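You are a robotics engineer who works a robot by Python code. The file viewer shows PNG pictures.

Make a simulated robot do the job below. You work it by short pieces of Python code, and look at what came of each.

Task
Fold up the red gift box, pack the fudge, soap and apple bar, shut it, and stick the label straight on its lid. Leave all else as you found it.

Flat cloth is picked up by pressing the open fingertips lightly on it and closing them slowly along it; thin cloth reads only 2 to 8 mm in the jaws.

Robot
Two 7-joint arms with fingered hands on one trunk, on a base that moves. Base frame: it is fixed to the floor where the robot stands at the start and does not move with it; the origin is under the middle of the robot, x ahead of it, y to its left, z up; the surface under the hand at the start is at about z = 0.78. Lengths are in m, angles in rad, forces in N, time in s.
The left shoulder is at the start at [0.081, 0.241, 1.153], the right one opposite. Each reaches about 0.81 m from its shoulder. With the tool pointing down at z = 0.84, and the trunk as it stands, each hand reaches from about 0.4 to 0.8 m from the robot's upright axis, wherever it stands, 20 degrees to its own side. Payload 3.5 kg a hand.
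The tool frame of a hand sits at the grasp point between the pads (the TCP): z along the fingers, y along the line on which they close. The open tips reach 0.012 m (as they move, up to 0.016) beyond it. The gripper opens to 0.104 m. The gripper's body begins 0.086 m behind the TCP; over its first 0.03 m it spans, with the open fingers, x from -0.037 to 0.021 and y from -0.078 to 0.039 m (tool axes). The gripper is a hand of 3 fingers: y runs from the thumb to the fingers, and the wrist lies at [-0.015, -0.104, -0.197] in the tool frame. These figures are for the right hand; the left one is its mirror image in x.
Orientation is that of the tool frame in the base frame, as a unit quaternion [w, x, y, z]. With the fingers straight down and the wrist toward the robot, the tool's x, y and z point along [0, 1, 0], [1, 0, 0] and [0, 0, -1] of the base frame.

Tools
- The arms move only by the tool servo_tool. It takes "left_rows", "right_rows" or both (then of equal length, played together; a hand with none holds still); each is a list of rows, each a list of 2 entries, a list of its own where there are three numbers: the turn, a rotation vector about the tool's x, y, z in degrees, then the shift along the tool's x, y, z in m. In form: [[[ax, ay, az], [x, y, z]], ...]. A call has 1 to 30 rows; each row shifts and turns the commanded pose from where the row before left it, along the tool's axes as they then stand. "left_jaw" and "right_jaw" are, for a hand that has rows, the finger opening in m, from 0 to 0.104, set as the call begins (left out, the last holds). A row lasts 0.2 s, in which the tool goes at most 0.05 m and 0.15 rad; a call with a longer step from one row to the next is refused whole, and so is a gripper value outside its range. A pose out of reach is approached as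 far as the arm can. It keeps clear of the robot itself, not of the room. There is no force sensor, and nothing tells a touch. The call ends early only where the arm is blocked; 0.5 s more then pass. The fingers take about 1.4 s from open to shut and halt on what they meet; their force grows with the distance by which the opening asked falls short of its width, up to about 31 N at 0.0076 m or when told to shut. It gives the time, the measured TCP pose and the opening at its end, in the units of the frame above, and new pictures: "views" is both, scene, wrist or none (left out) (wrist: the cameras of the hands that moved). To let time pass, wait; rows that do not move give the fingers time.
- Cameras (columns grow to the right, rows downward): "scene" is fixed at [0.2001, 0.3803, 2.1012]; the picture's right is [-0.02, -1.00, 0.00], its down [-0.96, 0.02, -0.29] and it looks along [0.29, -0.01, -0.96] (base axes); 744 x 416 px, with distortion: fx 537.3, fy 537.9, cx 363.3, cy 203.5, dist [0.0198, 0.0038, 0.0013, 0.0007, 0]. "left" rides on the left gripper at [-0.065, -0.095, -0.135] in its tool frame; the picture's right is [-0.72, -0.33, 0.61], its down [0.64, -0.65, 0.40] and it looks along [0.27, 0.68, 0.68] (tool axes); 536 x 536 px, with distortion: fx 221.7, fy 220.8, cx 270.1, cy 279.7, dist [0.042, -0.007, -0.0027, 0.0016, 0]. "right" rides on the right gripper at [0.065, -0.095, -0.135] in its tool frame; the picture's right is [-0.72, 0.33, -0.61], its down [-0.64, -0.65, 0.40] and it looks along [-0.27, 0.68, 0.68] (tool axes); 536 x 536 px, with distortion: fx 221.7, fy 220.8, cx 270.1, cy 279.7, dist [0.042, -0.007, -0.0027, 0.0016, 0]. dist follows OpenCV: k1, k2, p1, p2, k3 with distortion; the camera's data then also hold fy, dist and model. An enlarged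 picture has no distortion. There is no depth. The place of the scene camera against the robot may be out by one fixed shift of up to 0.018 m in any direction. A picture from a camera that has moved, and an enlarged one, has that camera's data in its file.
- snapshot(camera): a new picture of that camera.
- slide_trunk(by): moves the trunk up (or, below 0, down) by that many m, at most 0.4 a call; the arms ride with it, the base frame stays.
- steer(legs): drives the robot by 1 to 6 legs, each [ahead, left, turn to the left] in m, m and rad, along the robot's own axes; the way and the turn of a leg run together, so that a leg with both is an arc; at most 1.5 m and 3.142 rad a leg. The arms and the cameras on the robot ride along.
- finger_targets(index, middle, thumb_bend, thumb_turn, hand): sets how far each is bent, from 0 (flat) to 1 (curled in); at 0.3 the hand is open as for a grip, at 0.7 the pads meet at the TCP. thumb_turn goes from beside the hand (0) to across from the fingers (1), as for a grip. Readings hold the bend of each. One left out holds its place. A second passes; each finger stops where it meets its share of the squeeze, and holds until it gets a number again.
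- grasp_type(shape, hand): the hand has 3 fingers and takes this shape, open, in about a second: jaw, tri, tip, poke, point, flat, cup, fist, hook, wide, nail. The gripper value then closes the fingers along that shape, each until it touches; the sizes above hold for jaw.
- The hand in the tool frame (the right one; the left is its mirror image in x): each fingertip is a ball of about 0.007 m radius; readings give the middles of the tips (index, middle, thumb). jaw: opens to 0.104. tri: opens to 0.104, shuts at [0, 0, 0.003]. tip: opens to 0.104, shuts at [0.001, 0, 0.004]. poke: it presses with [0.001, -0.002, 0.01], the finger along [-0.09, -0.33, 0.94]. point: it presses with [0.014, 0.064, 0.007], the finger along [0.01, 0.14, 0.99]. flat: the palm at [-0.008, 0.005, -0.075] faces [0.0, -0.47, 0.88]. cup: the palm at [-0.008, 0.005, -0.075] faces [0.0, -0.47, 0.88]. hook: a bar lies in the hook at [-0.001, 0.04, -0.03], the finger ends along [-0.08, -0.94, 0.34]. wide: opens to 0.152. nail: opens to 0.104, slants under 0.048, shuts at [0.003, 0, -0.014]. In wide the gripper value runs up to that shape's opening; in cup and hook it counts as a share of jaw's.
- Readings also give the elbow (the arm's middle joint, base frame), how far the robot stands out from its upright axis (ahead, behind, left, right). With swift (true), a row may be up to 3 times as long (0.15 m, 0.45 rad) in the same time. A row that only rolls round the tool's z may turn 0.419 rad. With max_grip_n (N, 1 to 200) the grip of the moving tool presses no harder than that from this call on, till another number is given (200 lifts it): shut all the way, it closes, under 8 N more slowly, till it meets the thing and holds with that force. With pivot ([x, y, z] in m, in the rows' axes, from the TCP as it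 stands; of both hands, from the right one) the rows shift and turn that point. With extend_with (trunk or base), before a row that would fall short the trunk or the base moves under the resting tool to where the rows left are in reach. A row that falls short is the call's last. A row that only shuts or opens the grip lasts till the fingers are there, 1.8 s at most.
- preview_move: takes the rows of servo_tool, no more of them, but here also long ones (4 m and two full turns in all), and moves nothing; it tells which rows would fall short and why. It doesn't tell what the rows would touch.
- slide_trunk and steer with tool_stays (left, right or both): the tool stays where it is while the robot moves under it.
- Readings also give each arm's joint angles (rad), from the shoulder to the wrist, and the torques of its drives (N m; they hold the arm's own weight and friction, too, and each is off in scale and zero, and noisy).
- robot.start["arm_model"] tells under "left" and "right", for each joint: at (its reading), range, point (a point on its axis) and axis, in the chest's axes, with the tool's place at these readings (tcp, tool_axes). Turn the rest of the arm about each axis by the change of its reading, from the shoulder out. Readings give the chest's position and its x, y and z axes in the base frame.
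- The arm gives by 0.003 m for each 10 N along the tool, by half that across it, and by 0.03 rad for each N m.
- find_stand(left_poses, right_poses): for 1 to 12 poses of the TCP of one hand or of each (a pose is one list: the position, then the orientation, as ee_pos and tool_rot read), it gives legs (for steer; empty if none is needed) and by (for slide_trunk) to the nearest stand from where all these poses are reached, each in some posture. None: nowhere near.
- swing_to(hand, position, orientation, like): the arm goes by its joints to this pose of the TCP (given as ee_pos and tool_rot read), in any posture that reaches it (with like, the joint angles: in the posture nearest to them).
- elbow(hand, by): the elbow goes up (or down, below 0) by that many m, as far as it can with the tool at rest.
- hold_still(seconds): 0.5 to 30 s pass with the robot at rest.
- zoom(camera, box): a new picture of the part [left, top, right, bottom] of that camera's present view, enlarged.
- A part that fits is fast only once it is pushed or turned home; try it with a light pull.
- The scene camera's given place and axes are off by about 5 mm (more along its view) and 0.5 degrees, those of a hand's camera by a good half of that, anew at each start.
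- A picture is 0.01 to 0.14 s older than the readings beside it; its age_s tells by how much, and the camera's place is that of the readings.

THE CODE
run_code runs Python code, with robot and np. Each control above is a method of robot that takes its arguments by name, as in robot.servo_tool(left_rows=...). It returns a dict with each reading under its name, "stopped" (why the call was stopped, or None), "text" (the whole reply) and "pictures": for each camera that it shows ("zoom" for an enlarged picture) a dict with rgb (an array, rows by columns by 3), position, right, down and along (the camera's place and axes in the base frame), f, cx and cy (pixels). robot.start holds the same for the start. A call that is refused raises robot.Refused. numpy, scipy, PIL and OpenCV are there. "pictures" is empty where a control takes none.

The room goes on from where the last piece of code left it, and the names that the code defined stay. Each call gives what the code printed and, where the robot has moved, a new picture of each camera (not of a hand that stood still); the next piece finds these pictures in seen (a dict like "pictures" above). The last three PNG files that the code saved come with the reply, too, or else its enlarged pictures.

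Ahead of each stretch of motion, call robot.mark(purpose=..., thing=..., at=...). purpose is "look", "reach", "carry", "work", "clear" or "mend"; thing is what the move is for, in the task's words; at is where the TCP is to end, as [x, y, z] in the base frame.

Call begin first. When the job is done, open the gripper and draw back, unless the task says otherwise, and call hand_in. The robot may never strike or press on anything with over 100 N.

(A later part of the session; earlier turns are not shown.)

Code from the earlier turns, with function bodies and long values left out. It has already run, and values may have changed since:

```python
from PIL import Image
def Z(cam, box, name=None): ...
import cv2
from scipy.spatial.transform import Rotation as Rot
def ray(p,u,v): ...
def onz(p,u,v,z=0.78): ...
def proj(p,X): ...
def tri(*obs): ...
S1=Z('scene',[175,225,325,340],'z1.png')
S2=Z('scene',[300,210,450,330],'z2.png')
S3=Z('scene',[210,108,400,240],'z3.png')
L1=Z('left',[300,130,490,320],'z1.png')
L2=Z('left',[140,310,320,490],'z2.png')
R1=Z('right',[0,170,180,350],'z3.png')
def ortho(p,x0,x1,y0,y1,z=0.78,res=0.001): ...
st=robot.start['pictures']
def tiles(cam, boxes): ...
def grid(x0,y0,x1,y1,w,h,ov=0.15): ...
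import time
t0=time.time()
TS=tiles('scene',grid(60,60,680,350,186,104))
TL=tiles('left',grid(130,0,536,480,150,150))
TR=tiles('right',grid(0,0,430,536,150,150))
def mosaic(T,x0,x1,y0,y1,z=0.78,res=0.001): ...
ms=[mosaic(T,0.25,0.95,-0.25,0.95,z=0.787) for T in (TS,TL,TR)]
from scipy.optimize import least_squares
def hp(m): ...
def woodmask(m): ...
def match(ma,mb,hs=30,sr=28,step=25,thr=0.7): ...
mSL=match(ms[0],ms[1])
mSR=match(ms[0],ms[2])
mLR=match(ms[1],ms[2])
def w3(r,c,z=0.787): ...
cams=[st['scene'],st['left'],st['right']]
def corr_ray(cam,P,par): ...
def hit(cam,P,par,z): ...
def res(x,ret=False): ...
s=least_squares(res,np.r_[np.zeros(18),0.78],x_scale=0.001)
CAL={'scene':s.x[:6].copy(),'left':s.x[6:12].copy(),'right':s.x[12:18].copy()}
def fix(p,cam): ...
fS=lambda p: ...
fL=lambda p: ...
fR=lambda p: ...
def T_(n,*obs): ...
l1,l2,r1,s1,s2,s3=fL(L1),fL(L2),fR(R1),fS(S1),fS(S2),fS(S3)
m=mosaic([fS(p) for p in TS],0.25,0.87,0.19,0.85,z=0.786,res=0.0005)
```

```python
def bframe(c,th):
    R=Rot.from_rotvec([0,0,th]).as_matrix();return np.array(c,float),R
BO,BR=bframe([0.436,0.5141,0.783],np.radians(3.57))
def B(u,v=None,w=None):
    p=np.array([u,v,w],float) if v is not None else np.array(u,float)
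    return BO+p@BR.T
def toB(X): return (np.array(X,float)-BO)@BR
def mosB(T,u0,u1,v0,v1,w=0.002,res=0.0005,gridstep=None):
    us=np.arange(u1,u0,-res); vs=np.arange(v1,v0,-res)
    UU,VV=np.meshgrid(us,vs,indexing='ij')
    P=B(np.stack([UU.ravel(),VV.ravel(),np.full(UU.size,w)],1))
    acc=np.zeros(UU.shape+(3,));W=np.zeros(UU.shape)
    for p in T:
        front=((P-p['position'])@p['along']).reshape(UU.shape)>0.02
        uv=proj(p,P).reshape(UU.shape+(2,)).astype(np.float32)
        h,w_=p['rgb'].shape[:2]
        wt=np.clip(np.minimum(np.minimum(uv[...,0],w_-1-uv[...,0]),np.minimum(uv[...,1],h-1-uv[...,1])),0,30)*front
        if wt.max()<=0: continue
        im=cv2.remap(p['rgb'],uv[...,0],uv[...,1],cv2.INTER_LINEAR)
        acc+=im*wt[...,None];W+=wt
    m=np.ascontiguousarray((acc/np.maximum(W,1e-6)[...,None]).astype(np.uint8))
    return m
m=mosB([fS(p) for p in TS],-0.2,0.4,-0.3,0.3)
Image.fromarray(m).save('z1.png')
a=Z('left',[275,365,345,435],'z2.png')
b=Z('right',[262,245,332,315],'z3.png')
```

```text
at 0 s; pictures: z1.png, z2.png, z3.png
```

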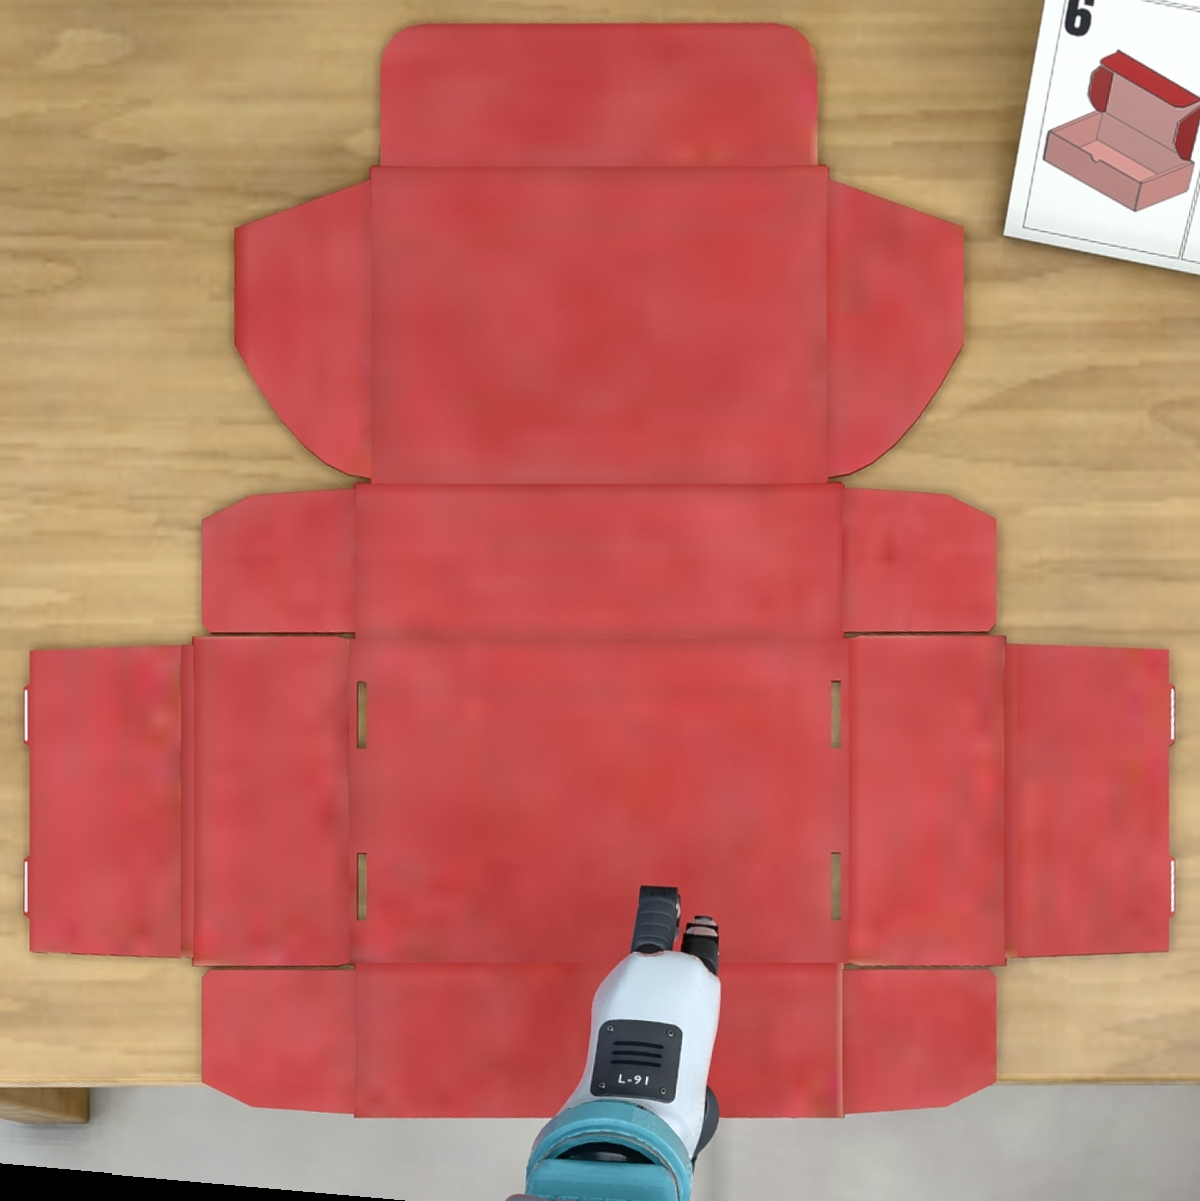

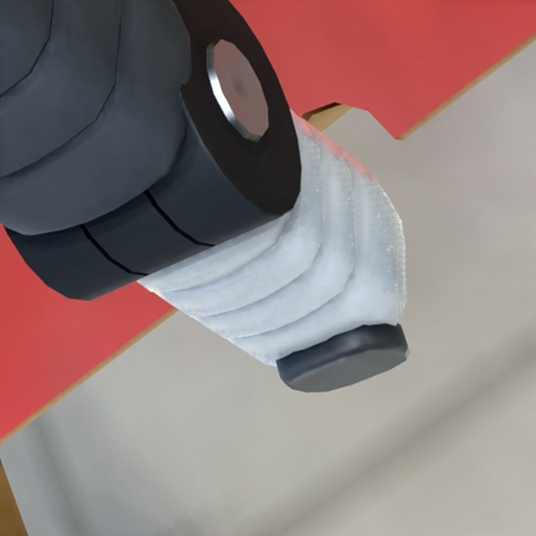

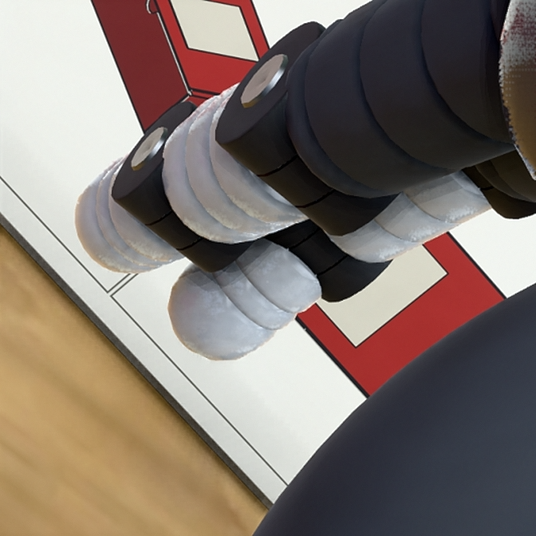

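```python
AM=robot.start['arm_model']
def q2R(q): return Rot.from_quat([q[1],q[2],q[3],q[0]]).as_matrix()
def R2q(R):
    x,y,z,w=Rot.from_matrix(R).as_quat();return [float(w),float(x),float(y),float(z)]
def rv(v): return Rot.from_rotvec(v).as_matrix()
def fk(h,q,full=False):
    m=AM[h];R=np.eye(3);t=np.zeros(3);pts=[];axs=[]
    for i in range(7):
        a=np.array(m['axis'][i]);a=a/np.linalg.norm(a);p=np.array(m['point'][i])
        pts.append(R@p+t);axs.append(R@a)
        Ri=rv(a*(q[i]-m['at'][i]));t=R@(p-Ri@p)+t;R=R@Ri
    P=R@np.array(m['tcp'])+t;Q=R@np.array(m['tool_axes']).T
    return (P,Q,np.array(pts),np.array(axs)) if full else (P,Q)
S=robot.start
CH0=np.array(S['chest position']);CA0=np.array(S['chest axes']).T
for h in('left','right'):
    P,Q=fk(h,S[h+'_joint angles']);print(CH0+CA0@P,S[h+'_ee_pos'],'|',CH0+CA0.T@P)
    print(CA0@Q, CA0.T@Q)
```

```text
[0.3004 0.4592 0.9125] [0.2995, 0.4594, 0.9128] | [0.3686 0.4592 1.0071]
[[ 0.0033  1.      0.0001]
 [ 1.     -0.0033  0.0002]
 [ 0.0002  0.0001 -1.    ]] [[ 0.0031  0.9415  0.3369]
 [ 1.     -0.0033  0.0002]
 [ 0.0013  0.3369 -0.9416]]
[0.4669 0.0797 0.9713] [0.4658, 0.0801, 0.9695] | [0.5055 0.0797 1.1185]
[[ 0.0013  1.      0.001 ]
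 [ 1.     -0.0013  0.    ]
 [ 0.      0.001  -1.    ]] [[ 0.0012  0.9412  0.3377]
 [ 1.     -0.0013  0.    ]
 [ 0.0005  0.3377 -0.9412]]
at 0 s; pictures: none, as the robot has not moved
```

```python
R0=np.array([[0,1,0],[1,0,0],[0,0,-1]],float)
def ORIb(yaw=0,pitch=0,roll=0):
    # yaw: azimuth of the fingers' side; pitch: tool z tilts toward it; roll: about the horizontal forward axis (+: tool z tilts left)
    return rv([0,0,np.radians(yaw)])@rv([np.radians(roll),0,0])@rv([0,-np.radians(pitch),0])@R0
def ORI(yaw=0,pitch=0,roll=0): return BR@ORIb(yaw,pitch,roll)
def chest_at(x,y,th,dz=0):
    R=rv([0,0,th]);return np.array([x,y,0])+R@(CH0-np.array([0.0015,-0.0019,0]))+[0,0,dz], R@CA0
def ik(h,P,Q,chest,q0,it=60,center=0.0):
    c,A=chest;Pc=A.T@(P-c);Qc=A.T@Q;q=np.array(q0,float);rg=np.array(AM[h]['range'])
    for k in range(it):
        p,Rr,pts,axs=fk(h,q,True)
        e=np.r_[Pc-p,0.2*Rot.from_matrix(Qc@Rr.T).as_rotvec()]
        J=np.vstack([np.cross(axs,p-pts).T,0.2*axs.T])
        Jp=J.T@np.linalg.inv(J@J.T+1e-4*np.eye(6))
        dq=Jp@e
        if center:
            mid=rg.mean(1);hw=(rg[:,1]-rg[:,0])/2
            dq+=(np.eye(7)-Jp@J)@(-center*((q-mid)/hw)**3)*(k<it-10)
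        n=np.abs(dq).max()
        if n>0.3:dq*=0.3/n
        q=np.clip(q+dq,rg[:,0],rg[:,1])
        if np.linalg.norm(e)<1e-5 and not center:break
    p,Rr,pts,axs=fk(h,q,True)
    return q,np.linalg.norm(Pc-p)+0.2*np.linalg.norm(Rot.from_matrix(Qc@Rr.T).as_rotvec()),np.minimum(q-rg[:,0],rg[:,1]-q).min(),c+pts@A.T
qL0=S['left_joint angles'];qR0=S['right_joint angles']
tests=[('left','front edge y0',(-0.152,0.06,-0.01),(0,35,0)),('left','front edge y-30',(-0.152,0.06,-0.01),(-30,35,0)),('left','front edge y-50',(-0.152,0.06,-0.01),(-50,35,0)),
('left','front over',(-0.05,0.06,0.05),(-30,35,0)),
('left','far edge',(0.36,0.05,0),(0,0,0)),('left','far edge up',(-0.03,0.05,0.29),(0,20,0)),
('left','dust',(0.25,0.16,0),(-90,10,0)),('left','dust-45',(0.25,0.16,0),(-50,10,0)),
('left','back ear',(0.095,0.18,0.045),(-90,30,0)),('left','side edge',(0,0.26,0),(-90,10,0)),('left','side top',(0,0.1,0.12),(-90,30,0)),
('right','hold',(0,-0.03,0),(90,35,0)),('right','hold45',(0,-0.03,0),(45,20,0)),('right','hold0',(0,-0.03,0),(0,0,0))]
for D in(0.42,0.48,0.54):
    b=B(-D,0,0);ch=chest_at(b[0],b[1],np.radians(3.57));print('D',D,b[:2])
    for h,n,p,o in tests:
        q,e,mg,pts=ik(h,B(p),ORI(*o),ch,qL0 if h=='left' else qR0,center=0.3)
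        print('  ',h,n,'err %.3f margin %.2f'%(e,mg),np.round(q,2),'elbow',np.round(toB(pts[3]),2))
```

```text
D 0.42 [0.0168 0.4879]
   left front edge y0 err 0.000 margin 0.35 [-0.74  0.05 -0.69  2.16  1.35  0.6  -1.71] elbow [-0.56  0.24  0.17]
   left front edge y-30 err 0.000 margin 0.20 [-0.73  0.22 -0.41  2.31  0.22 -0.16 -0.42] elbow [-0.56  0.3   0.17]
   left front edge y-50 err 0.000 margin 0.20 [-0.46  0.63 -0.51  2.31  0.6  -0.22 -0.49] elbow [-0.47  0.41  0.15]
   left front over err 0.000 margin 0.10 [-0.16  0.49 -0.63  2.41 -0.28 -0.65  0.46] elbow [-0.41  0.37  0.1 ]
   left far edge err 0.068 margin 0.11 [ 1.38 -0.23 -1.01  0.15  0.49 -0.66  0.59] elbow [-0.06  0.15  0.28]
   left far edge up err 0.000 margin 0.01 [ 2.27  0.32 -1.63  2.5   1.14 -1.8   2.14] elbow [-0.08  0.31  0.52]
   left dust err 0.058 margin 0.30 [ 1.29  0.16 -0.57  0.33  1.38 -1.4  -1.7 ] elbow [-0.06  0.28  0.26]
   left dust-45 err 0.000 margin 0.73 [ 1.05  0.33 -0.66  0.88  1.26 -0.93 -0.83] elbow [-0.1   0.32  0.2 ]
   left back ear err 0.000 margin 0.54 [ 0.78  0.55 -0.43  1.2   1.84 -1.47 -1.46] elbow [-0.17  0.39  0.17]
   left side edge err 0.000 margin 0.74 [ 0.53  0.95 -0.53  1.67  1.77 -1.27 -1.33] elbow [-0.25  0.48  0.2 ]
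   left side top err 0.000 margin 0.60 [ 0.61  0.72 -0.49  1.91  1.81 -1.17 -0.98] elbow [-0.22  0.43  0.17]
   right hold err 0.000 margin 0.15 [ 1.51  0.64 -2.19  1.6  -2.71 -0.56 -2.51] elbow [-0.09 -0.4   0.29]
   right hold45 err 0.025 margin 0.00 [ 0.52  0.66 -1.03  2.13 -2.86  0.78 -2.63] elbow [-0.24 -0.4   0.14]
   right hold0 err 0.000 margin 0.29 [ 1.6   0.26 -2.06  2.05 -2.58  1.45 -1.08] elbow [-0.05 -0.29  0.31]
D 0.48 [-0.0431  0.4842]
   left front edge y0 err 0.030 margin 0.00 [-0.83 -0.4  -0.35  2.15 -0.25  0.02 -0.34] elbow [-0.62  0.11  0.2 ]
   left front edge y-30 err 0.000 margin 0.25 [-0.47  0.29 -0.46  2.27 -0.09 -0.31  0.03] elbow [-0.56  0.32  0.12]
   left front edge y-50 err 0.000 margin 0.29 [-0.22  0.63 -0.54  2.23  0.63 -0.3  -0.38] elbow [-0.47  0.41  0.13]
   left front over err 0.000 margin 0.23 [ 0.06  0.49 -0.64  2.28 -0.14 -0.69  0.47] elbow [-0.41  0.37  0.09]
   left far edge err 0.131 margin 0.07 [ 1.39 -0.23 -1.03  0.11  0.46 -0.61  0.6 ] elbow [-0.12  0.15  0.28]
   left far edge up err 0.000 margin 0.17 [ 2.09  0.41 -1.58  2.34  0.95 -1.78  1.87] elbow [-0.13  0.34  0.47]
   left dust err 0.118 margin 0.30 [ 1.31  0.15 -0.63  0.33  1.39 -1.36 -1.68] elbow [-0.12  0.27  0.27]
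   left dust-45 err 0.030 margin 0.38 [ 1.23  0.15 -0.58  0.42  1.29 -0.89 -1.1 ] elbow [-0.13  0.27  0.24]
   left back ear err 0.000 margin 0.42 [ 1.04  0.37 -0.4   0.7   1.71 -1.59 -1.65] elbow [-0.17  0.34  0.21]
   left side edge err 0.000 margin 0.64 [ 0.75  0.81 -0.62  1.38  1.75 -1.37 -1.4 ] elbow [-0.26  0.45  0.2 ]
   left side top err 0.000 margin 0.75 [ 0.78  0.6  -0.53  1.64  1.82 -1.26 -1.07] elbow [-0.23  0.4   0.17]
   right hold err 0.000 margin 0.16 [ 1.54  0.5  -2.23  1.32 -2.7  -0.74 -2.4 ] elbow [-0.13 -0.36  0.3 ]
   right hold45 err 0.001 margin 0.00 [ 0.88  0.68 -1.3   1.94 -2.86  0.65 -2.43] elbow [-0.23 -0.41  0.18]
   right hold0 err 0.000 margin 0.32 [ 1.57  0.3  -1.97  1.86 -2.54  1.32 -1.27] elbow [-0.11 -0.3   0.31]
D 0.54 [-0.103   0.4805]
   left front edge y0 err 0.000 margin 0.43 [-0.09  0.26 -0.9   2.09 -1.14 -1.02  1.17] elbow [-0.52  0.3   0.08]
   left front edge y-30 err 0.000 margin 0.34 [-0.21  0.36 -0.52  2.18 -0.15 -0.42  0.26] elbow [-0.54  0.33  0.09]
   left front edge y-50 err 0.000 margin 0.41 [ 0.01  0.63 -0.6   2.1   0.72 -0.34 -0.34] elbow [-0.48  0.41  0.12]
   left front over err 0.000 margin 0.40 [ 0.26  0.47 -0.65  2.11 -0.01 -0.67  0.46] elbow [-0.41  0.36  0.1 ]
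   left far edge err 0.196 margin 0.04 [ 1.4  -0.23 -1.08  0.07  0.45 -0.57  0.6 ] elbow [-0.18  0.15  0.29]
   left far edge up err 0.000 margin 0.29 [ 1.92  0.44 -1.49  2.16  0.8  -1.72  1.63] elbow [-0.18  0.34  0.42]
   left dust err 0.178 margin 0.30 [ 1.33  0.14 -0.65  0.33  1.36 -1.32 -1.67] elbow [-0.17  0.27  0.27]
   left dust-45 err 0.099 margin 0.37 [ 1.25  0.11 -0.69  0.4   1.35 -0.83 -1.08] elbow [-0.18  0.26  0.25]
   left back ear err 0.038 margin 0.01 [ 1.38  0.22 -0.32  0.05  1.5  -1.6  -1.95] elbow [-0.17  0.3   0.29]
   left side edge err 0.000 margin 0.54 [ 0.96  0.63 -0.65  1.01  1.68 -1.47 -1.53] elbow [-0.26  0.4   0.21]
   left side top err 0.000 margin 0.65 [ 0.95  0.47 -0.55  1.31  1.81 -1.36 -1.19] elbow [-0.25  0.37  0.19]
   right hold err 0.000 margin 0.17 [ 1.5   0.33 -2.26  0.92 -2.69 -0.96 -2.26] elbow [-0.18 -0.32  0.28]
   right hold45 err 0.000 margin 0.14 [ 1.09  0.62 -1.44  1.71 -2.72  0.5  -2.43] elbow [-0.25 -0.39  0.21]
   right hold0 err 0.000 margin 0.38 [ 1.56  0.27 -1.92  1.63 -2.48  1.18 -1.44] elbow [-0.17 -0.29  0.31]
at 0 s; pictures: none, as the robot has not moved
```

```python
def pose(p,o): return [float(x) for x in B(p)]+R2q(ORI(*o))
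LP=[pose((-0.13,0.05,0.0),(-40,35,0)),pose((-0.03,0.05,0.07),(-40,35,0)),pose((0.21,0.135,0.0),(-55,10,0)),pose((0.095,0.18,0.045),(-90,30,0)),pose((0,0.26,0),(-90,10,0))]
RP=[pose((0,-0.03,0.012),(60,19,0))]
r=robot.find_stand(left_poses=LP,right_poses=RP);print(r['text'])
sc=fS(st['scene'])
for n,u,v,z in[('base front',475,349,0.15),('base front',475,349,0.3),('base left',409,405,0.2),('chest front',660,338,1.3),('chest front',660,338,1.4),('link',500,386,0.5),('foot L',200,337,0.06),('foot R',570,303,0.06)]:
    print(n,onz(sc,u,v,z))
a=Z('scene',[380,290,744,416],'z1.png')
```

```text
legs: [[0.15, 0.3, 0.0]]
by: 0.0
base front [ 0.2336 -0.0157  0.15  ]
base front [0.2306 0.0149 0.3   ]
base left [0.0612 0.2269 0.2   ]
chest front [ 0.2198 -0.0438  1.3   ]
chest front [0.2166 0.0098 1.4   ]
link [ 0.126  -0.0053  0.5   ]
foot L [0.3035 0.9674 0.06  ]
foot R [ 0.3921 -0.4009  0.06  ]
at 0 s; pictures: scene, z1.png
```

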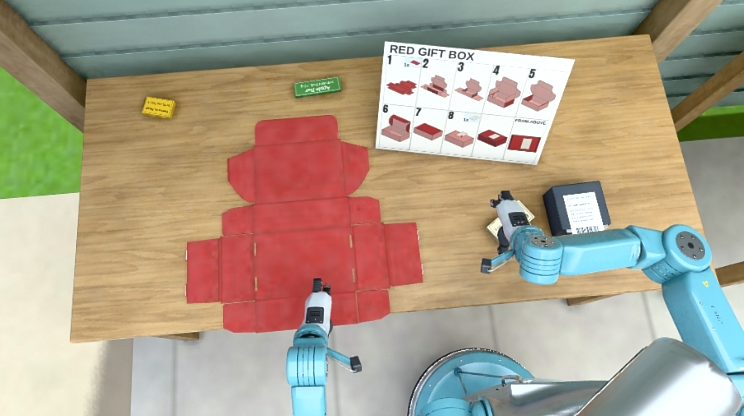

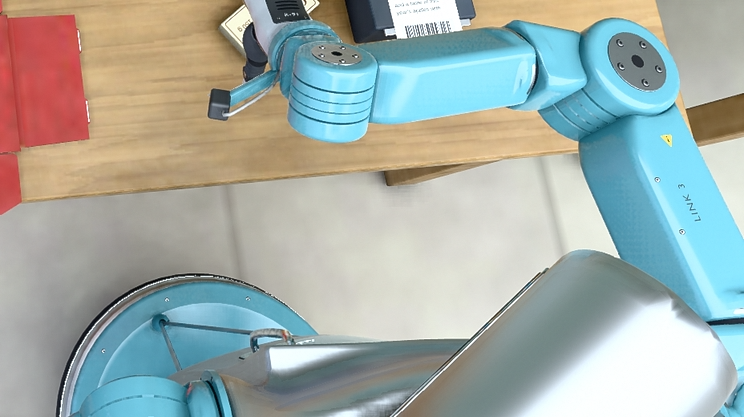

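```python
LAST={}
def upd(r):
    LAST.clear();LAST.update(r);return r
def meas(h): return np.array(LAST[h+'_ee_pos']),q2R(LAST[h+'_tool_rot'])
def base(): return np.array(LAST['robot x, y, heading'])
def leg_to(x,y,th):
    x0,y0,t0=base();ph=th-t0
    d=rv([0,0,-(t0+ph/2)])@np.array([x-x0,y-y0,0]);k=np.sinc(ph/2/np.pi)
    return [float(d[0]/k),float(d[1]/k),float(ph)]
def L3(p): return [round(float(x),4) for x in p]
upd(robot.start)
b=B(-0.43,0,0)
robot.mark(purpose='reach',thing='red gift box',at=L3(B(0.035,0.08,0.187)))
r=upd(robot.steer(legs=[leg_to(b[0],b[1],np.radians(3.57))]))
print(r['text'])
```

```text
t: 3.2
left_ee_pos: [0.2753, 0.9713, 0.9124]
left_tool_rot: [0.0, 0.684, 0.729, 0.001]
left_grip_width: 0.1038
left_shape: jaw
left_bend: [0.3, 0.3, 0.3, 0.97]
left_fingertips: [[-0.0055, 0.058, 0.0035], [0.011, 0.0592, 0.0032], [0.0008, -0.0588, 0.0025]]
left_joint angles: [-0.503, 0.668, 1.061, 2.4, 1.18, -1.485, -0.009]
left_joint torques: [-0.56, 6.54, 3.68, 1.8, 0.03, 0.49, 0.06]
left_elbow: [-0.0673, 0.9352, 0.9706]
right_ee_pos: [0.4652, 0.603, 0.9701]
right_tool_rot: [-0.001, 0.684, 0.729, 0.001]
right_grip_width: 0.1036
right_shape: jaw
right_bend: [0.3, 0.3, 0.3, 0.97]
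right_fingertips: [[0.0066, 0.0584, 0.0027], [-0.0109, 0.0598, 0.004], [0.0002, -0.0595, 0.002]]
right_joint angles: [1.534, -0.026, -1.33, 1.754, -2.414, 1.887, -1.613]
right_joint torques: [12.26, -0.96, 5.71, 1.6, -0.58, -0.15, 0.03]
right_elbow: [0.393, 0.3132, 1.0988]
trunk travel left (down, up): [-0.25, 0.504]
robot x, y, heading: [0.006, 0.4956, 0.062]
stands out: [0.542, 0.24, 0.534, 0.296]
chest position: [0.0667, 0.4967, 1.1568]
chest axes: [[0.9832, 0.0641, -0.1709], [-0.0652, 0.9979, -0.0003], [0.1705, 0.0114, 0.9853]]
at 3 s; pictures: scene, right, left
```

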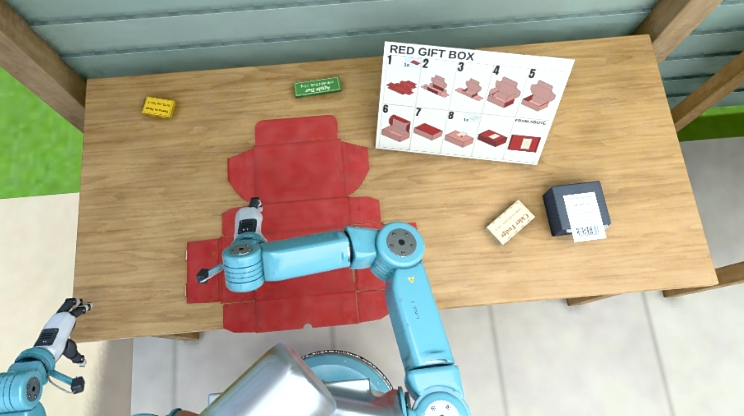

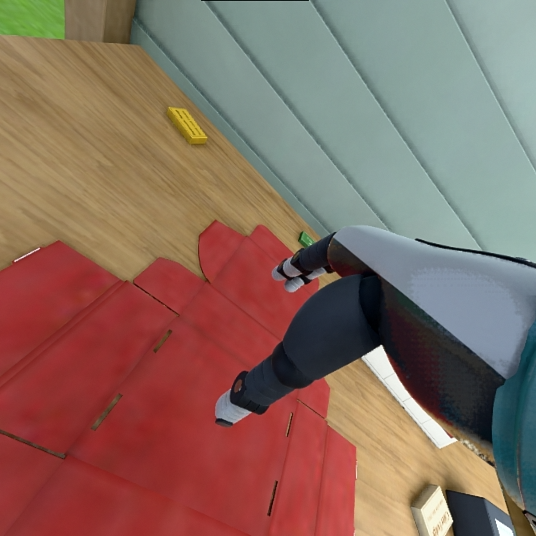

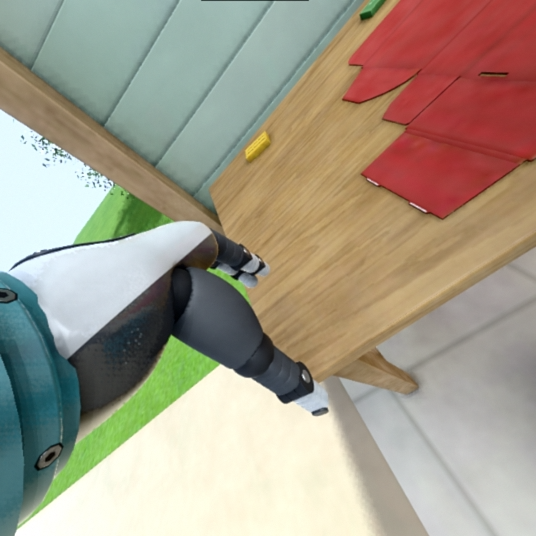

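```python
TL2=tiles('left',grid(200,0,536,330,150,150))
TR2=tiles('right',grid(0,40,400,536,150,150))
TS2=tiles('scene',grid(60,60,330,350,186,104))
lab=Z('scene',[535,175,625,250],'z1.png')
fud=Z('scene',[470,190,560,255],'z2.png')
X0,X1,Y0,Y1=0.25,1.0,0.15,1.25
ms2=[mosaic(T,X0,X1,Y0,Y1,z=0.785) for T in (TS2,TL2,TR2)]
mSL2=match(ms2[0],ms2[1]);mSR2=match(ms2[0],ms2[2]);mLR2=match(ms2[1],ms2[2])
print(len(mSL2),len(mSR2),len(mLR2))
def w32(r,c): return np.stack([X1-r*0.001,Y1-c*0.001,np.full(len(r),0.785)],1)
SETS=[(w3(m[:,0],m[:,1]),cams[a],a,0,w3(m[:,2],m[:,3]),cams[b],b,0) for m,a,b in((mSL,0,1),(mSR,0,2),(mLR,1,2))]
c2=[TS2[0],TL2[0],TR2[0]]
SETS+=[(w32(m[:,0],m[:,1]),c2[a],a,1,w32(m[:,2],m[:,3]),c2[b],b,1) for m,a,b in((mSL2,0,1),(mSR2,0,2),(mLR2,1,2)) if len(m)]
def res2(x,ret=False):
    ps=[x[0:6],x[6:12],x[12:18]];z=x[18];r=[];ex=x[19:].reshape(-1,6)
    for Pa,ca,a,ia,Pb,cb,b,ib in SETS:
        pa=ps[a]+(ex[2*ia+a-1] if a else 0);pb=ps[b]+(ex[2*ib+b-1] if b else 0)
        r.append(((hit(ca,Pa,pa,z)-hit(cb,Pb,pb,z))[:,:2]/np.array([0.0008,0.0015])).ravel())
    r=np.concatenate(r)
    if ret: return r
    r=np.sign(r)*np.sqrt(2*(np.sqrt(1+r*r)-1))
    return np.concatenate([r,x[:3]/0.008,x[3:6]/np.radians(0.4),x[6:9]/0.002,x[9:12]/np.radians(0.25),x[12:15]/0.002,x[15:18]/np.radians(0.25),[(z-0.78)/0.005],(ex[:,:3]/0.0005).ravel(),(ex[:,3:]/0.0015).ravel()])
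s2_=least_squares(res2,np.r_[s.x,np.zeros(24)],x_scale=0.001)
x=s2_.x;print(x[:6],x[6:12],x[12:18],x[18]);print(x[19:].reshape(-1,6));print(np.median(np.abs(res2(x,True))))
print(np.sqrt(np.diag(np.linalg.inv(s2_.jac.T@s2_.jac)))[:19])
```

```text
242 172 170
[ 0.0037  0.0084  0.0041 -0.0005  0.001   0.0027] [-0.0014  0.0012 -0.0011 -0.0086  0.0027  0.001 ] [ 0.0008  0.0002  0.0019 -0.0027  0.0037  0.0073] 0.7812913716159938
[[-0.0001  0.0005 -0.0004 -0.0007 -0.0005  0.0005]
 [ 0.0001 -0.0002  0.0008 -0.0006  0.0007  0.0008]
 [ 0.     -0.0004  0.0004 -0.0003  0.0008 -0.0004]
 [-0.      0.0002 -0.0007  0.0003 -0.0003  0.0001]]
0.12684288995833126
[0.0028 0.0034 0.0021 0.0025 0.0018 0.0011 0.0014 0.0014 0.0014 0.0012 0.0014 0.0013 0.0014 0.0014 0.0014 0.0017 0.0016 0.0014 0.0015]
at 3 s; pictures: z1.png, z2.png
```

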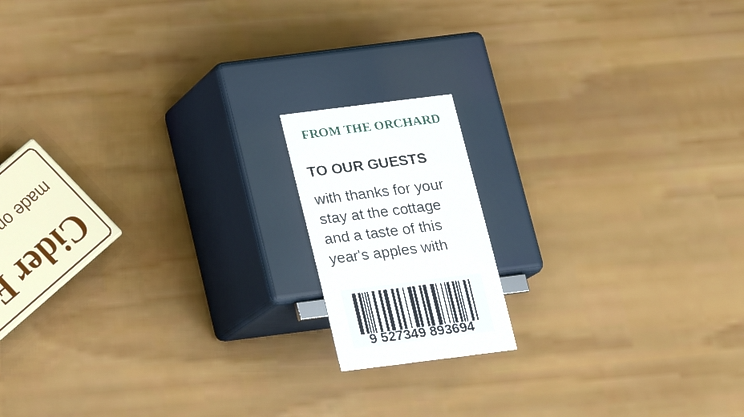

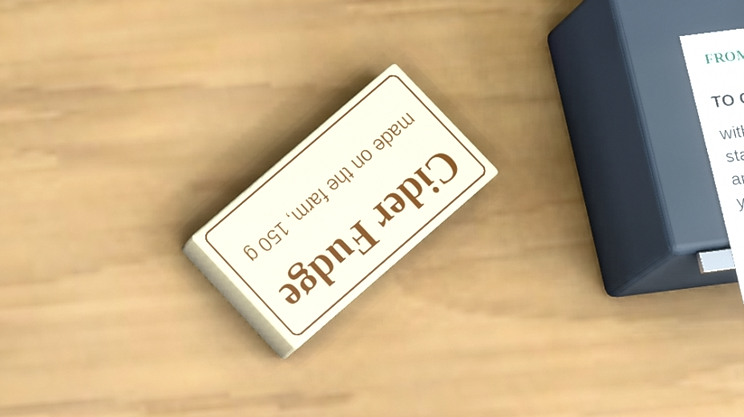

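```python
# carry the old box frame over to the new calibration through the scene camera
oldS=fS(st['scene']);ptsB=np.array([[0.043,0.119,0.002],[-0.043,0.119,0.002],[0.043,-0.1185,0.002],[-0.043,-0.1185,0.002],[0.3165,0.114,0.002],[0.3165,-0.114,0.002]])
uv=proj(oldS,B(ptsB))
CAL={'scene':x[:6].copy(),'left':x[6:12].copy(),'right':x[12:18].copy()};ZT=0.781
W=np.array([onz(fS(st['scene']),u,v,ZT+0.002) for u,v in uv])
def fit2d(Pb,Pw):
    a=Pb[:,:2]-Pb[:,:2].mean(0);b=Pw[:,:2]-Pw[:,:2].mean(0)
    th=np.arctan2((a[:,0]*b[:,1]-a[:,1]*b[:,0]).sum(),(a*b).sum());R=rv([0,0,th])
    c=Pw.mean(0)-R@Pb.mean(0);return np.array([c[0],c[1],ZT]),th,np.sqrt((b*b).sum()/(a*a).sum())
c,th,sc_=fit2d(ptsB,W);print(c,np.degrees(th),sc_)
BO,BR=bframe(c,th)
CMD={}
def sync(*hs):
    for h in hs or('left','right'): CMD[h]=meas(h)
sync()
def slerp(Qa,Qb,t): return Qa@rv(Rot.from_matrix(Qa.T@Qb).as_rotvec()*t)
def seg(A,Bp,n):
    return [(A[0]+(Bp[0]-A[0])*t,slerp(A[1],Bp[1],t)) for t in np.arange(1,n+1)/n]
def nrows(A,Bp,ds=0.045,da=0.14):
    return max(1,int(np.ceil(max(np.linalg.norm(Bp[0]-A[0])/ds,np.linalg.norm(Rot.from_matrix(A[1].T@Bp[1]).as_rotvec())/da)-1e-9)))
def line(A,Bp,ds=0.045,da=0.14): return seg(A,Bp,nrows(A,Bp,ds,da))
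def path(A,ws,ds=0.045,da=0.14):
    out=[]
    for w in ws: out+=line(A,w,ds,da);A=w
    return out
def curve(A,ws,n=None,ds=0.042,da=0.13,turn_by=1.0):
    # smooth spline through the way points' positions; the turn is spread along it
    from scipy.interpolate import PchipInterpolator,CubicSpline
    P=np.array([A[0]]+[w[0] for w in ws]);Q=[A[1]]+[w[1] for w in ws]
    cost=[max(np.linalg.norm(P[i+1]-P[i])/ds,np.linalg.norm(Rot.from_matrix(Q[i].T@Q[i+1]).as_rotvec())/da,1e-3) for i in range(len(ws))]
    s=np.r_[0,np.cumsum(cost)];f=PchipInterpolator(s,P);m=n or int(np.ceil(s[-1]))
    while True:
        out=[]
        for t in np.linspace(0,s[-1],m+1)[1:]:
            i=min(np.searchsorted(s,t,side='left')-1,len(ws)-1);i=max(i,0)
            out.append((f(t),slerp(Q[i],Q[i+1],(t-s[i])/(s[i+1]-s[i]))))
        st_=np.linalg.norm(np.diff(np.array([A[0]]+[o[0] for o in out]),axis=0),axis=1).max()
        if st_<0.0495 or n: return out
        m+=1
def rows_of(A,poses):
    rows=[];P,Q=A
    for P2,Q2 in poses:
        rows.append([[float(a) for a in np.degrees(Rot.from_matrix(Q.T@Q2).as_rotvec())],[float(a) for a in Q.T@(P2-P)]]);P,Q=P2,Q2
    return rows
def status(hs=('left','right')):
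    for h in hs:
        P,Q=meas(h)
        print(h,'B',toB(P),'err',(P-CMD[h][0])@BR,'rot %.1f'%np.degrees(np.linalg.norm(Rot.from_matrix(CMD[h][1].T@Q).as_rotvec())),'grip',LAST[h+'_grip_width'],LAST[h+'_shape'],'q',LAST[h+'_joint angles'],'tq',LAST[h+'_joint torques'])
def go(left=None,right=None,quiet=False,**kw):
    ps={h:list(p) for h,p in(('left',left),('right',right)) if p}
    n=max(len(p) for p in ps.values())
    for h in ps: ps[h]+=[ps[h][-1]]*(n-len(ps[h]))
    for i in range(0,n,30):
        a={h+'_rows':rows_of(CMD[h],ps[h][i:i+30]) for h in ps}
        r=upd(robot.servo_tool(**a,**kw))
        for h in ps: CMD[h]=ps[h][min(i+30,n)-1]
        if r['stopped']:
            print('STOPPED',r['stopped']);status();print(r['text'][:600]);sync(*ps);return r
    if not quiet: status(tuple(ps))
    return r
def prev(left=None,right=None,start=None):
    a={h+'_rows':rows_of(CMD[h],p[:30]) for h,p in(('left',left),('right',right)) if p}
    r=robot.preview_move(**a);print(r['text']);return r
def PB(p,o): return (B(p),ORI(*o))
print(toB(CMD['left'][0]),toB(CMD['right'][0]))
r=prev(right=curve(CMD['right'],[PB((0,-0.03,0.03),(60,19,0))]))
print(r.keys())
r=prev(left=[PB((-0.2,0.12,0.03),(-40,35,0)),PB((-0.16,0.07,0.0),(-40,35,0)),PB((-0.13,0.05,0.0),(-40,35,0)),PB((-0.1,0.05,0.06),(-40,35,0)),PB((-0.03,0.05,0.07),(-40,35,0))])
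```

```text
[0.4387 0.5161 0.781 ] 3.4482268717711273 1.0073606963501924
[-0.1357  0.4642  0.1314] [0.0317 0.0852 0.1891]
every row is in reach
right fingertips at the last pose, as now bent (base frame): [[0.46, 0.539, 0.828], [0.476, 0.532, 0.827], [0.416, 0.437, 0.791]]
dict_keys(['stopped', 'text', 'every row is in reach', 'right fingertips at the last pose, as now bent (base frame)', 'pictures'])
left hand would fall short: row 1, 2, 3, 4, 5 (row 1: joint 4 at its end (1 is at the shoulder); short by 0.317 m and 0.803 rad; another posture of the arm reaches the last pose; with extend_with the robot looks for a place from which the rows are in reach)
left fingertips at the last pose, as now bent (base frame): [[0.441, 0.529, 0.883], [0.452, 0.542, 0.882], [0.367, 0.592, 0.816]]
at 3 s; pictures: scene
```

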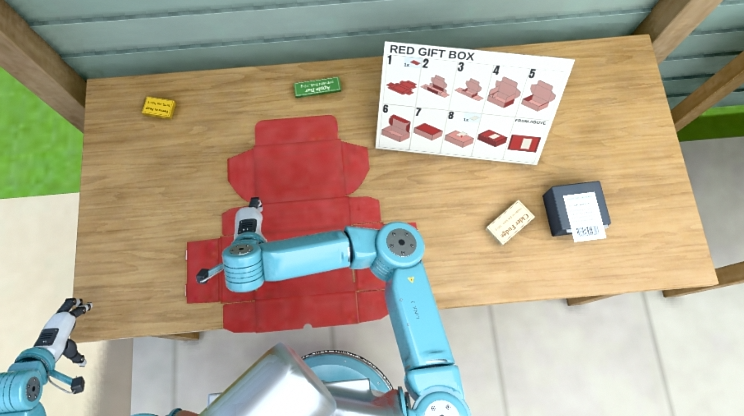

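```python
def chest():
    A=np.array(LAST['chest axes']).T;U,_,Vt=np.linalg.svd(A);return np.array(LAST['chest position']),U@Vt
def follow(h,poses,q0,center=0.3,ch=None):
    ch=ch or chest();q=q0;out=[]
    for i,(P,Q) in enumerate(poses):
        q,e,mg,pts=ik(h,P,Q,ch,q,it=40 if i==0 else 22,center=center);out.append((q,e,mg,pts))
    return out
def tipP(pb,o,tip):
    Q=ORI(*o);return (B(pb)-Q@np.array(tip),Q)
TH=np.array([0,-0.030,-0.006])
def front_pt(th,rho,v,off=0.008):
    t=np.radians(th);return np.array([-0.0825-rho*np.cos(t)-off*np.sin(t),v,0.001+rho*np.sin(t)-off*np.cos(t)])
for yaw in(-30,-45,-60):
  for pitch in(35,45):
    for v in(0.04,0.09):
        ps=[tipP(front_pt(t,0.07 if t<15 else 0.06,v),(yaw,pitch,0),TH) for t in(-10,0,20,40,60,80,100,120)]
        o=follow('left',ps,[-0.4,0.5,-0.5,2.3,0.4,-0.2,-0.4])
        print(yaw,pitch,v,'err %.3f'%max(a[1] for a in o),'q4',np.round([a[0][3] for a in o],2),'wrist0',toB(o[0][3][5]).round(2),'elbow0',toB(o[0][3][3]).round(2),np.round(o[3][0],2))
```

```text
-30 35 0.04 err 0.000 q4 [2.25 2.29 2.36 2.41 2.45 2.45 2.42 2.36] wrist0 [-0.29  0.14  0.09] elbow0 [-0.53  0.29  0.13] [-0.22  0.45 -0.82  2.41 -0.61 -0.68  0.61]
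-30 35 0.09 err 0.000 q4 [2.3  2.35 2.41 2.47 2.51 2.51 2.48 2.42] wrist0 [-0.29  0.19  0.09] elbow0 [-0.53  0.33  0.14] [-0.4   0.5  -0.56  2.47 -0.36 -0.52  0.44]
-30 45 0.04 err 0.000 q4 [2.15 2.2  2.27 2.33 2.37 2.38 2.36 2.31] wrist0 [-0.31  0.15  0.06] elbow0 [-0.54  0.29  0.13] [-0.55  0.17 -0.5   2.33  0.04 -0.19 -0.25]
-30 45 0.09 err 0.000 q4 [2.2  2.24 2.32 2.38 2.43 2.44 2.41 2.36] wrist0 [-0.31  0.2   0.06] elbow0 [-0.53  0.34  0.15] [-0.59  0.31 -0.37  2.38  0.28 -0.15 -0.33]
-45 35 0.04 err 0.000 q4 [2.25 2.3  2.36 2.41 2.44 2.43 2.39 2.33] wrist0 [-0.26  0.17  0.09] elbow0 [-0.46  0.36  0.12] [-0.13  0.58 -0.76  2.41 -0.1  -0.55  0.29]
-45 35 0.09 err 0.000 q4 [2.29 2.33 2.39 2.45 2.48 2.47 2.43 2.36] wrist0 [-0.26  0.22  0.09] elbow0 [-0.46  0.41  0.14] [-0.25  0.72 -0.56  2.45  0.1  -0.43  0.2 ]
-45 45 0.04 err 0.000 q4 [2.16 2.21 2.28 2.34 2.37 2.37 2.34 2.28] wrist0 [-0.27  0.18  0.06] elbow0 [-0.47  0.37  0.12] [-0.32  0.49 -0.59  2.34  0.25 -0.23 -0.17]
-45 45 0.09 err 0.000 q4 [2.18 2.23 2.3  2.36 2.39 2.4  2.36 2.3 ] wrist0 [-0.27  0.23  0.06] elbow0 [-0.46  0.42  0.15] [-0.39  0.66 -0.47  2.36  0.5  -0.12 -0.28]
-60 35 0.04 err 0.000 q4 [2.22 2.26 2.32 2.36 2.38 2.36 2.32 2.25] wrist0 [-0.22  0.2   0.09] elbow0 [-0.38  0.42  0.13] [ 0.08  0.73 -0.81  2.36  0.43 -0.46 -0.02]
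-60 35 0.09 err 0.000 q4 [2.23 2.28 2.33 2.38 2.4  2.38 2.33 2.26] wrist0 [-0.22  0.25  0.09] elbow0 [-0.37  0.47  0.17] [ 0.04  0.95 -0.76  2.38  0.55 -0.29 -0.03]
-60 45 0.04 err 0.000 q4 [2.12 2.17 2.23 2.29 2.31 2.3  2.26 2.19] wrist0 [-0.23  0.21  0.06] elbow0 [-0.37  0.44  0.14] [ 0.03  0.79 -0.82  2.29  0.56 -0.14 -0.19]
-60 45 0.09 err 0.000 q4 [2.13 2.18 2.24 2.29 2.32 2.31 2.26 2.19] wrist0 [-0.23  0.26  0.06] elbow0 [-0.36  0.48  0.18] [ 0.04  1.01 -0.84  2.29  0.62  0.05 -0.13]
at 3 s; pictures: none, as the robot has not moved
```

```python
robot.mark(purpose='reach',thing='red gift box: its base and front wall',at=L3(B(-0.01,-0.05,0.025)))
r=upd(robot.grasp_type(shape='poke',hand='right'));print(r['right_fingertips'],r['right_bend'],r['right_grip_width'])
r=upd(robot.grasp_type(shape='nail',hand='left'));print(r['left_fingertips'],r['left_bend'],r['left_grip_width'])
PK=np.array([0.001,-0.002,0.010])
OH=(85,10,0);OF=(-52,40,0)
pR=curve(CMD['right'],[tipP((-0.01,-0.05,0.015),OH,PK)])
pL=curve(CMD['left'],[PB((-0.075,0.30,0.10),(-28,22,0)),tipP((-0.175,0.075,0.02),OF,TH)])
print(len(pR),len(pL))
r=prev(right=pR)
arc=[tipP(front_pt(t,0.07 if t<15 else 0.06,0.05),OF,TH) for t in(-10,0,20,40,60,80,100,120)]
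r=prev(left=pL+arc)
```

```text
[[0.0026, 0.0041, 0.0039], [-0.0088, -0.0031, -0.0433], [0.0112, 0.0005, -0.039]] [0.7, 0.9, 1.0, 0.94] 0.0
[[-0.0002, 0.0581, 0.0024], [0.0094, -0.0019, -0.0422], [0.0008, -0.0588, 0.0025]] [0.31, 0.9, 0.3, 0.97] 0.0978
12 12
every row is in reach
right fingertips at the last pose, as now bent (base frame): [[0.431, 0.466, 0.804], [0.441, 0.453, 0.853], [0.426, 0.456, 0.847]]
left hand would fall short: row 8 (row 8: joint 4 at its end (1 is at the shoulder); short by 0.026 m and 0.052 rad; another posture of the arm reaches the last pose; with extend_with the robot looks for a place from which the rows are in reach)
left fingertips at the last pose, as now bent (base frame): [[0.424, 0.508, 0.889], [0.38, 0.57, 0.884], [0.364, 0.575, 0.814]]
at 6 s; pictures: scene, right, left
```

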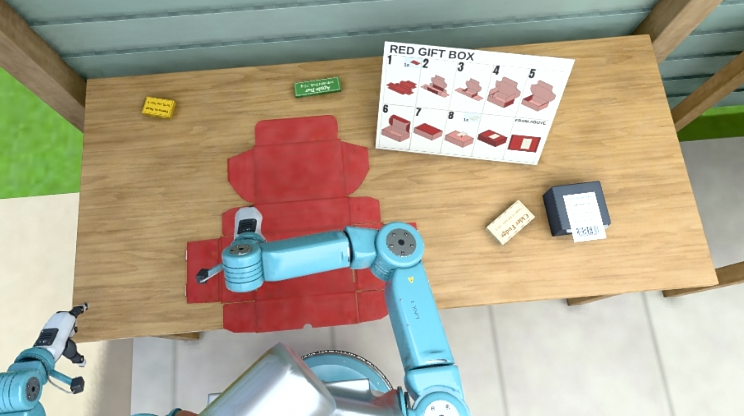

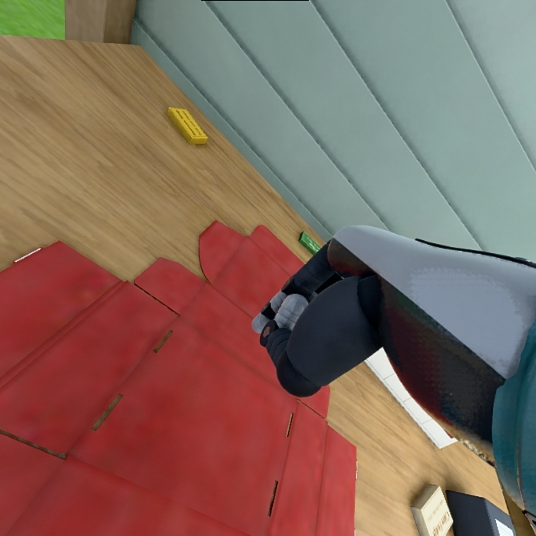

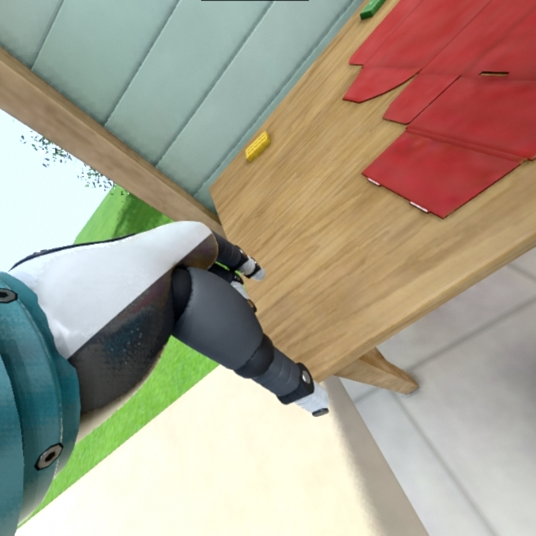

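```python
PK=np.array([0.0026,0.0041,0.0039])   # middle of the poke fingertip (right hand)
pR=curve(CMD['right'],[tipP((-0.01,-0.05,0.022),OH,PK)])
pL=curve(CMD['left'],[PB((-0.07,0.30,0.065),(-35,28,0)),tipP((-0.175,0.075,0.02),OF,TH)])
o=follow('left',pL,LAST['left_joint angles']);print([round(a[0][3],2) for a in o])
print(np.round([toB(p[0]) for p in pL],3))
r=prev(left=pL+arc)
r=prev(left=pL,right=pR[:len(pL)]+[pR[-1]]*(len(pL)-len(pR)))
```

```text
[np.float64(2.39), np.float64(2.38), np.float64(2.36), np.float64(2.35), np.float64(2.33), np.float64(2.31), np.float64(2.32), np.float64(2.34), np.float64(2.36), np.float64(2.38), np.float64(2.39), np.float64(2.4), np.float64(2.39)]
[[-0.116  0.443  0.118]
 [-0.099  0.42   0.106]
 [-0.086  0.394  0.095]
 [-0.077  0.368  0.084]
 [-0.071  0.34   0.075]
 [-0.07   0.311  0.067]
 [-0.072  0.28   0.061]
 [-0.077  0.247  0.055]
 [-0.087  0.212  0.049]
 [-0.099  0.175  0.044]
 [-0.115  0.136  0.04 ]
 [-0.135  0.096  0.037]
 [-0.158  0.054  0.035]]
every row is in reach
left fingertips at the last pose, as now bent (base frame): [[0.424, 0.508, 0.89], [0.379, 0.573, 0.887], [0.364, 0.575, 0.814]]
every row is in reach
left fingertips at the last pose, as now bent (base frame): [[0.307, 0.525, 0.852], [0.262, 0.59, 0.85], [0.247, 0.593, 0.776]]
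right fingertips at the last pose, as now bent (base frame): [[0.432, 0.461, 0.804], [0.443, 0.448, 0.853], [0.428, 0.451, 0.847]]
at 8 s; pictures: scene
```

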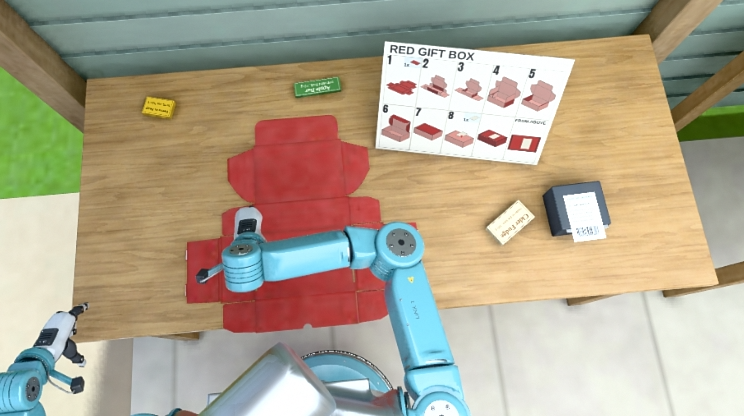

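```python
r=go(left=pL,right=pR,left_jaw=0.042)
print(r['left_fingertips'],r['left_bend'])
a=Z('left',[200,200,400,430],'z1.png')
b=Z('scene',[190,230,400,400],'z2.png')
```

```text
left B [-0.1596  0.0528  0.0354] err [-0.0011 -0.001   0.0007] rot 0.4 grip 0.0419 nail q [-0.616, 0.209, -0.188, 2.4, 1.183, -0.667, -1.241] tq [-2.41, -0.55, -0.54, 4.76, 0.51, 0.11, 0.09]
right B [-0.0079 -0.054   0.026 ] err [-0.0001  0.0009  0.0009] rot 0.4 grip 0.0 poke q [1.997, 0.459, -2.548, 1.883, -2.372, -0.173, -2.478] tq [12.73, -0.77, 4.43, 0.36, 0.18, -0.54, -0.02]
[[-0.001, 0.0285, -0.0141], [0.0088, -0.0037, -0.0468], [-0.0016, -0.0284, -0.0154]] [0.63, 0.93, 0.42, 1.0]
at 13 s; pictures: scene, right, left, z1.png, z2.png
```

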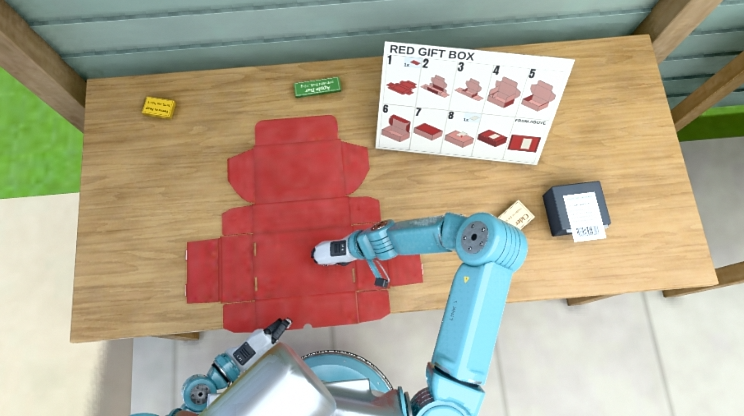

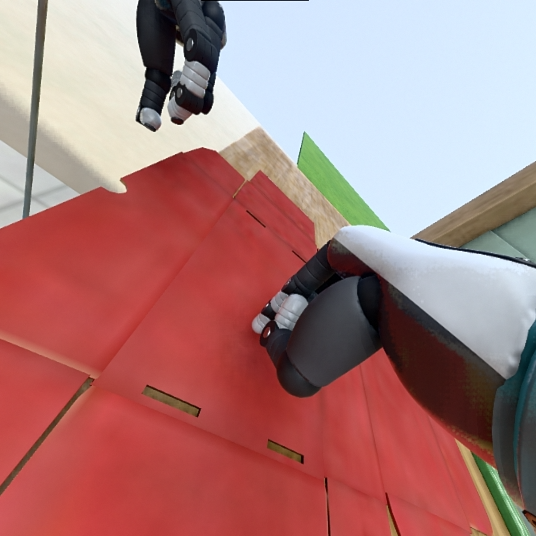

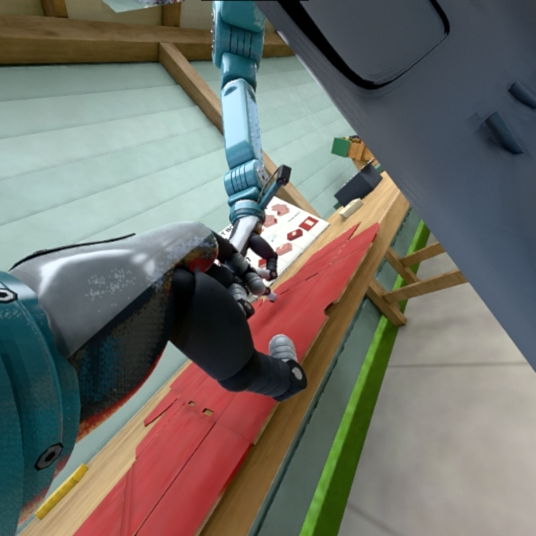

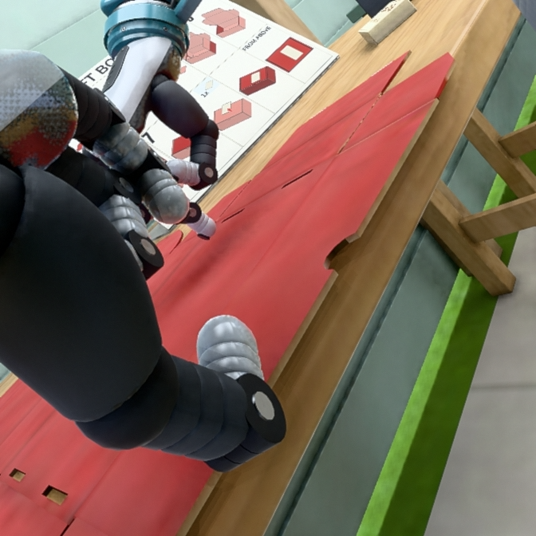

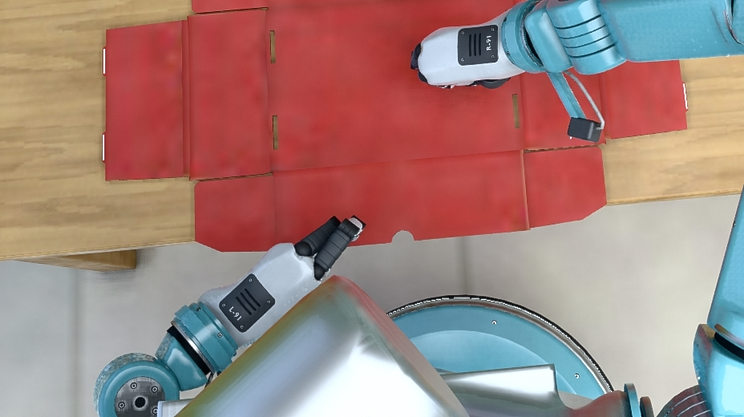

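```python
A1=fL(a);A2=fS(b)
def ontool(p,u,v,h,x):
    P,Q=meas(h);o,d=ray(p,u,v);o=Q.T@(o-P);d=Q.T@d;return o+d*(x-o[0])/d[0]
print('tip px',proj(A1,meas('left')[0]+meas('left')[1]@np.array(LAST['left_fingertips'][2])),proj(A1,meas('left')[0]+meas('left')[1]@np.array(LAST['left_fingertips'][0])))
print('right tip px',proj(A1,meas('right')[0]+meas('right')[1]@np.array(LAST['right_fingertips'][0])))
print('IP disc',ontool(A1,262,405,'left',-0.010))
for n,u,v in[('back of IP',240,466),('back mid',160,455),('back MCP',95,440),('back meta',20,380),('inner MCP',160,345),('tip top',222,316)]:
    print(n,ontool(A1,u,v,'left',-0.002))
print('notch',toB(tri((A1,336,272),(A2,391,243))[0]),tri((A1,336,272),(A2,391,243))[1])
c=Z('right',[110,0,250,140],'z1.png');d=Z('left',[215,195,305,315],'z2.png');e=Z('right',[100,360,320,480],'z3.png')
```

```text
tip px [[224.054  336.3306]] [[167.066  200.5279]]
right tip px [[203.645  227.1521]]
IP disc [-0.01   -0.0547 -0.0277]
back of IP [-0.002  -0.0643 -0.0324]
back mid [-0.002  -0.0631 -0.057 ]
back MCP [-0.002  -0.0613 -0.072 ]
back meta [-0.002  -0.0528 -0.0852]
inner MCP [-0.002  -0.0382 -0.0467]
tip top [-0.002  -0.021  -0.0124]
notch [-0.1604  0.0128 -0.001 ] [0.0008785887172958738, 0.000878588717295789]
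at 13 s; pictures: z1.png, z2.png, z3.png
```

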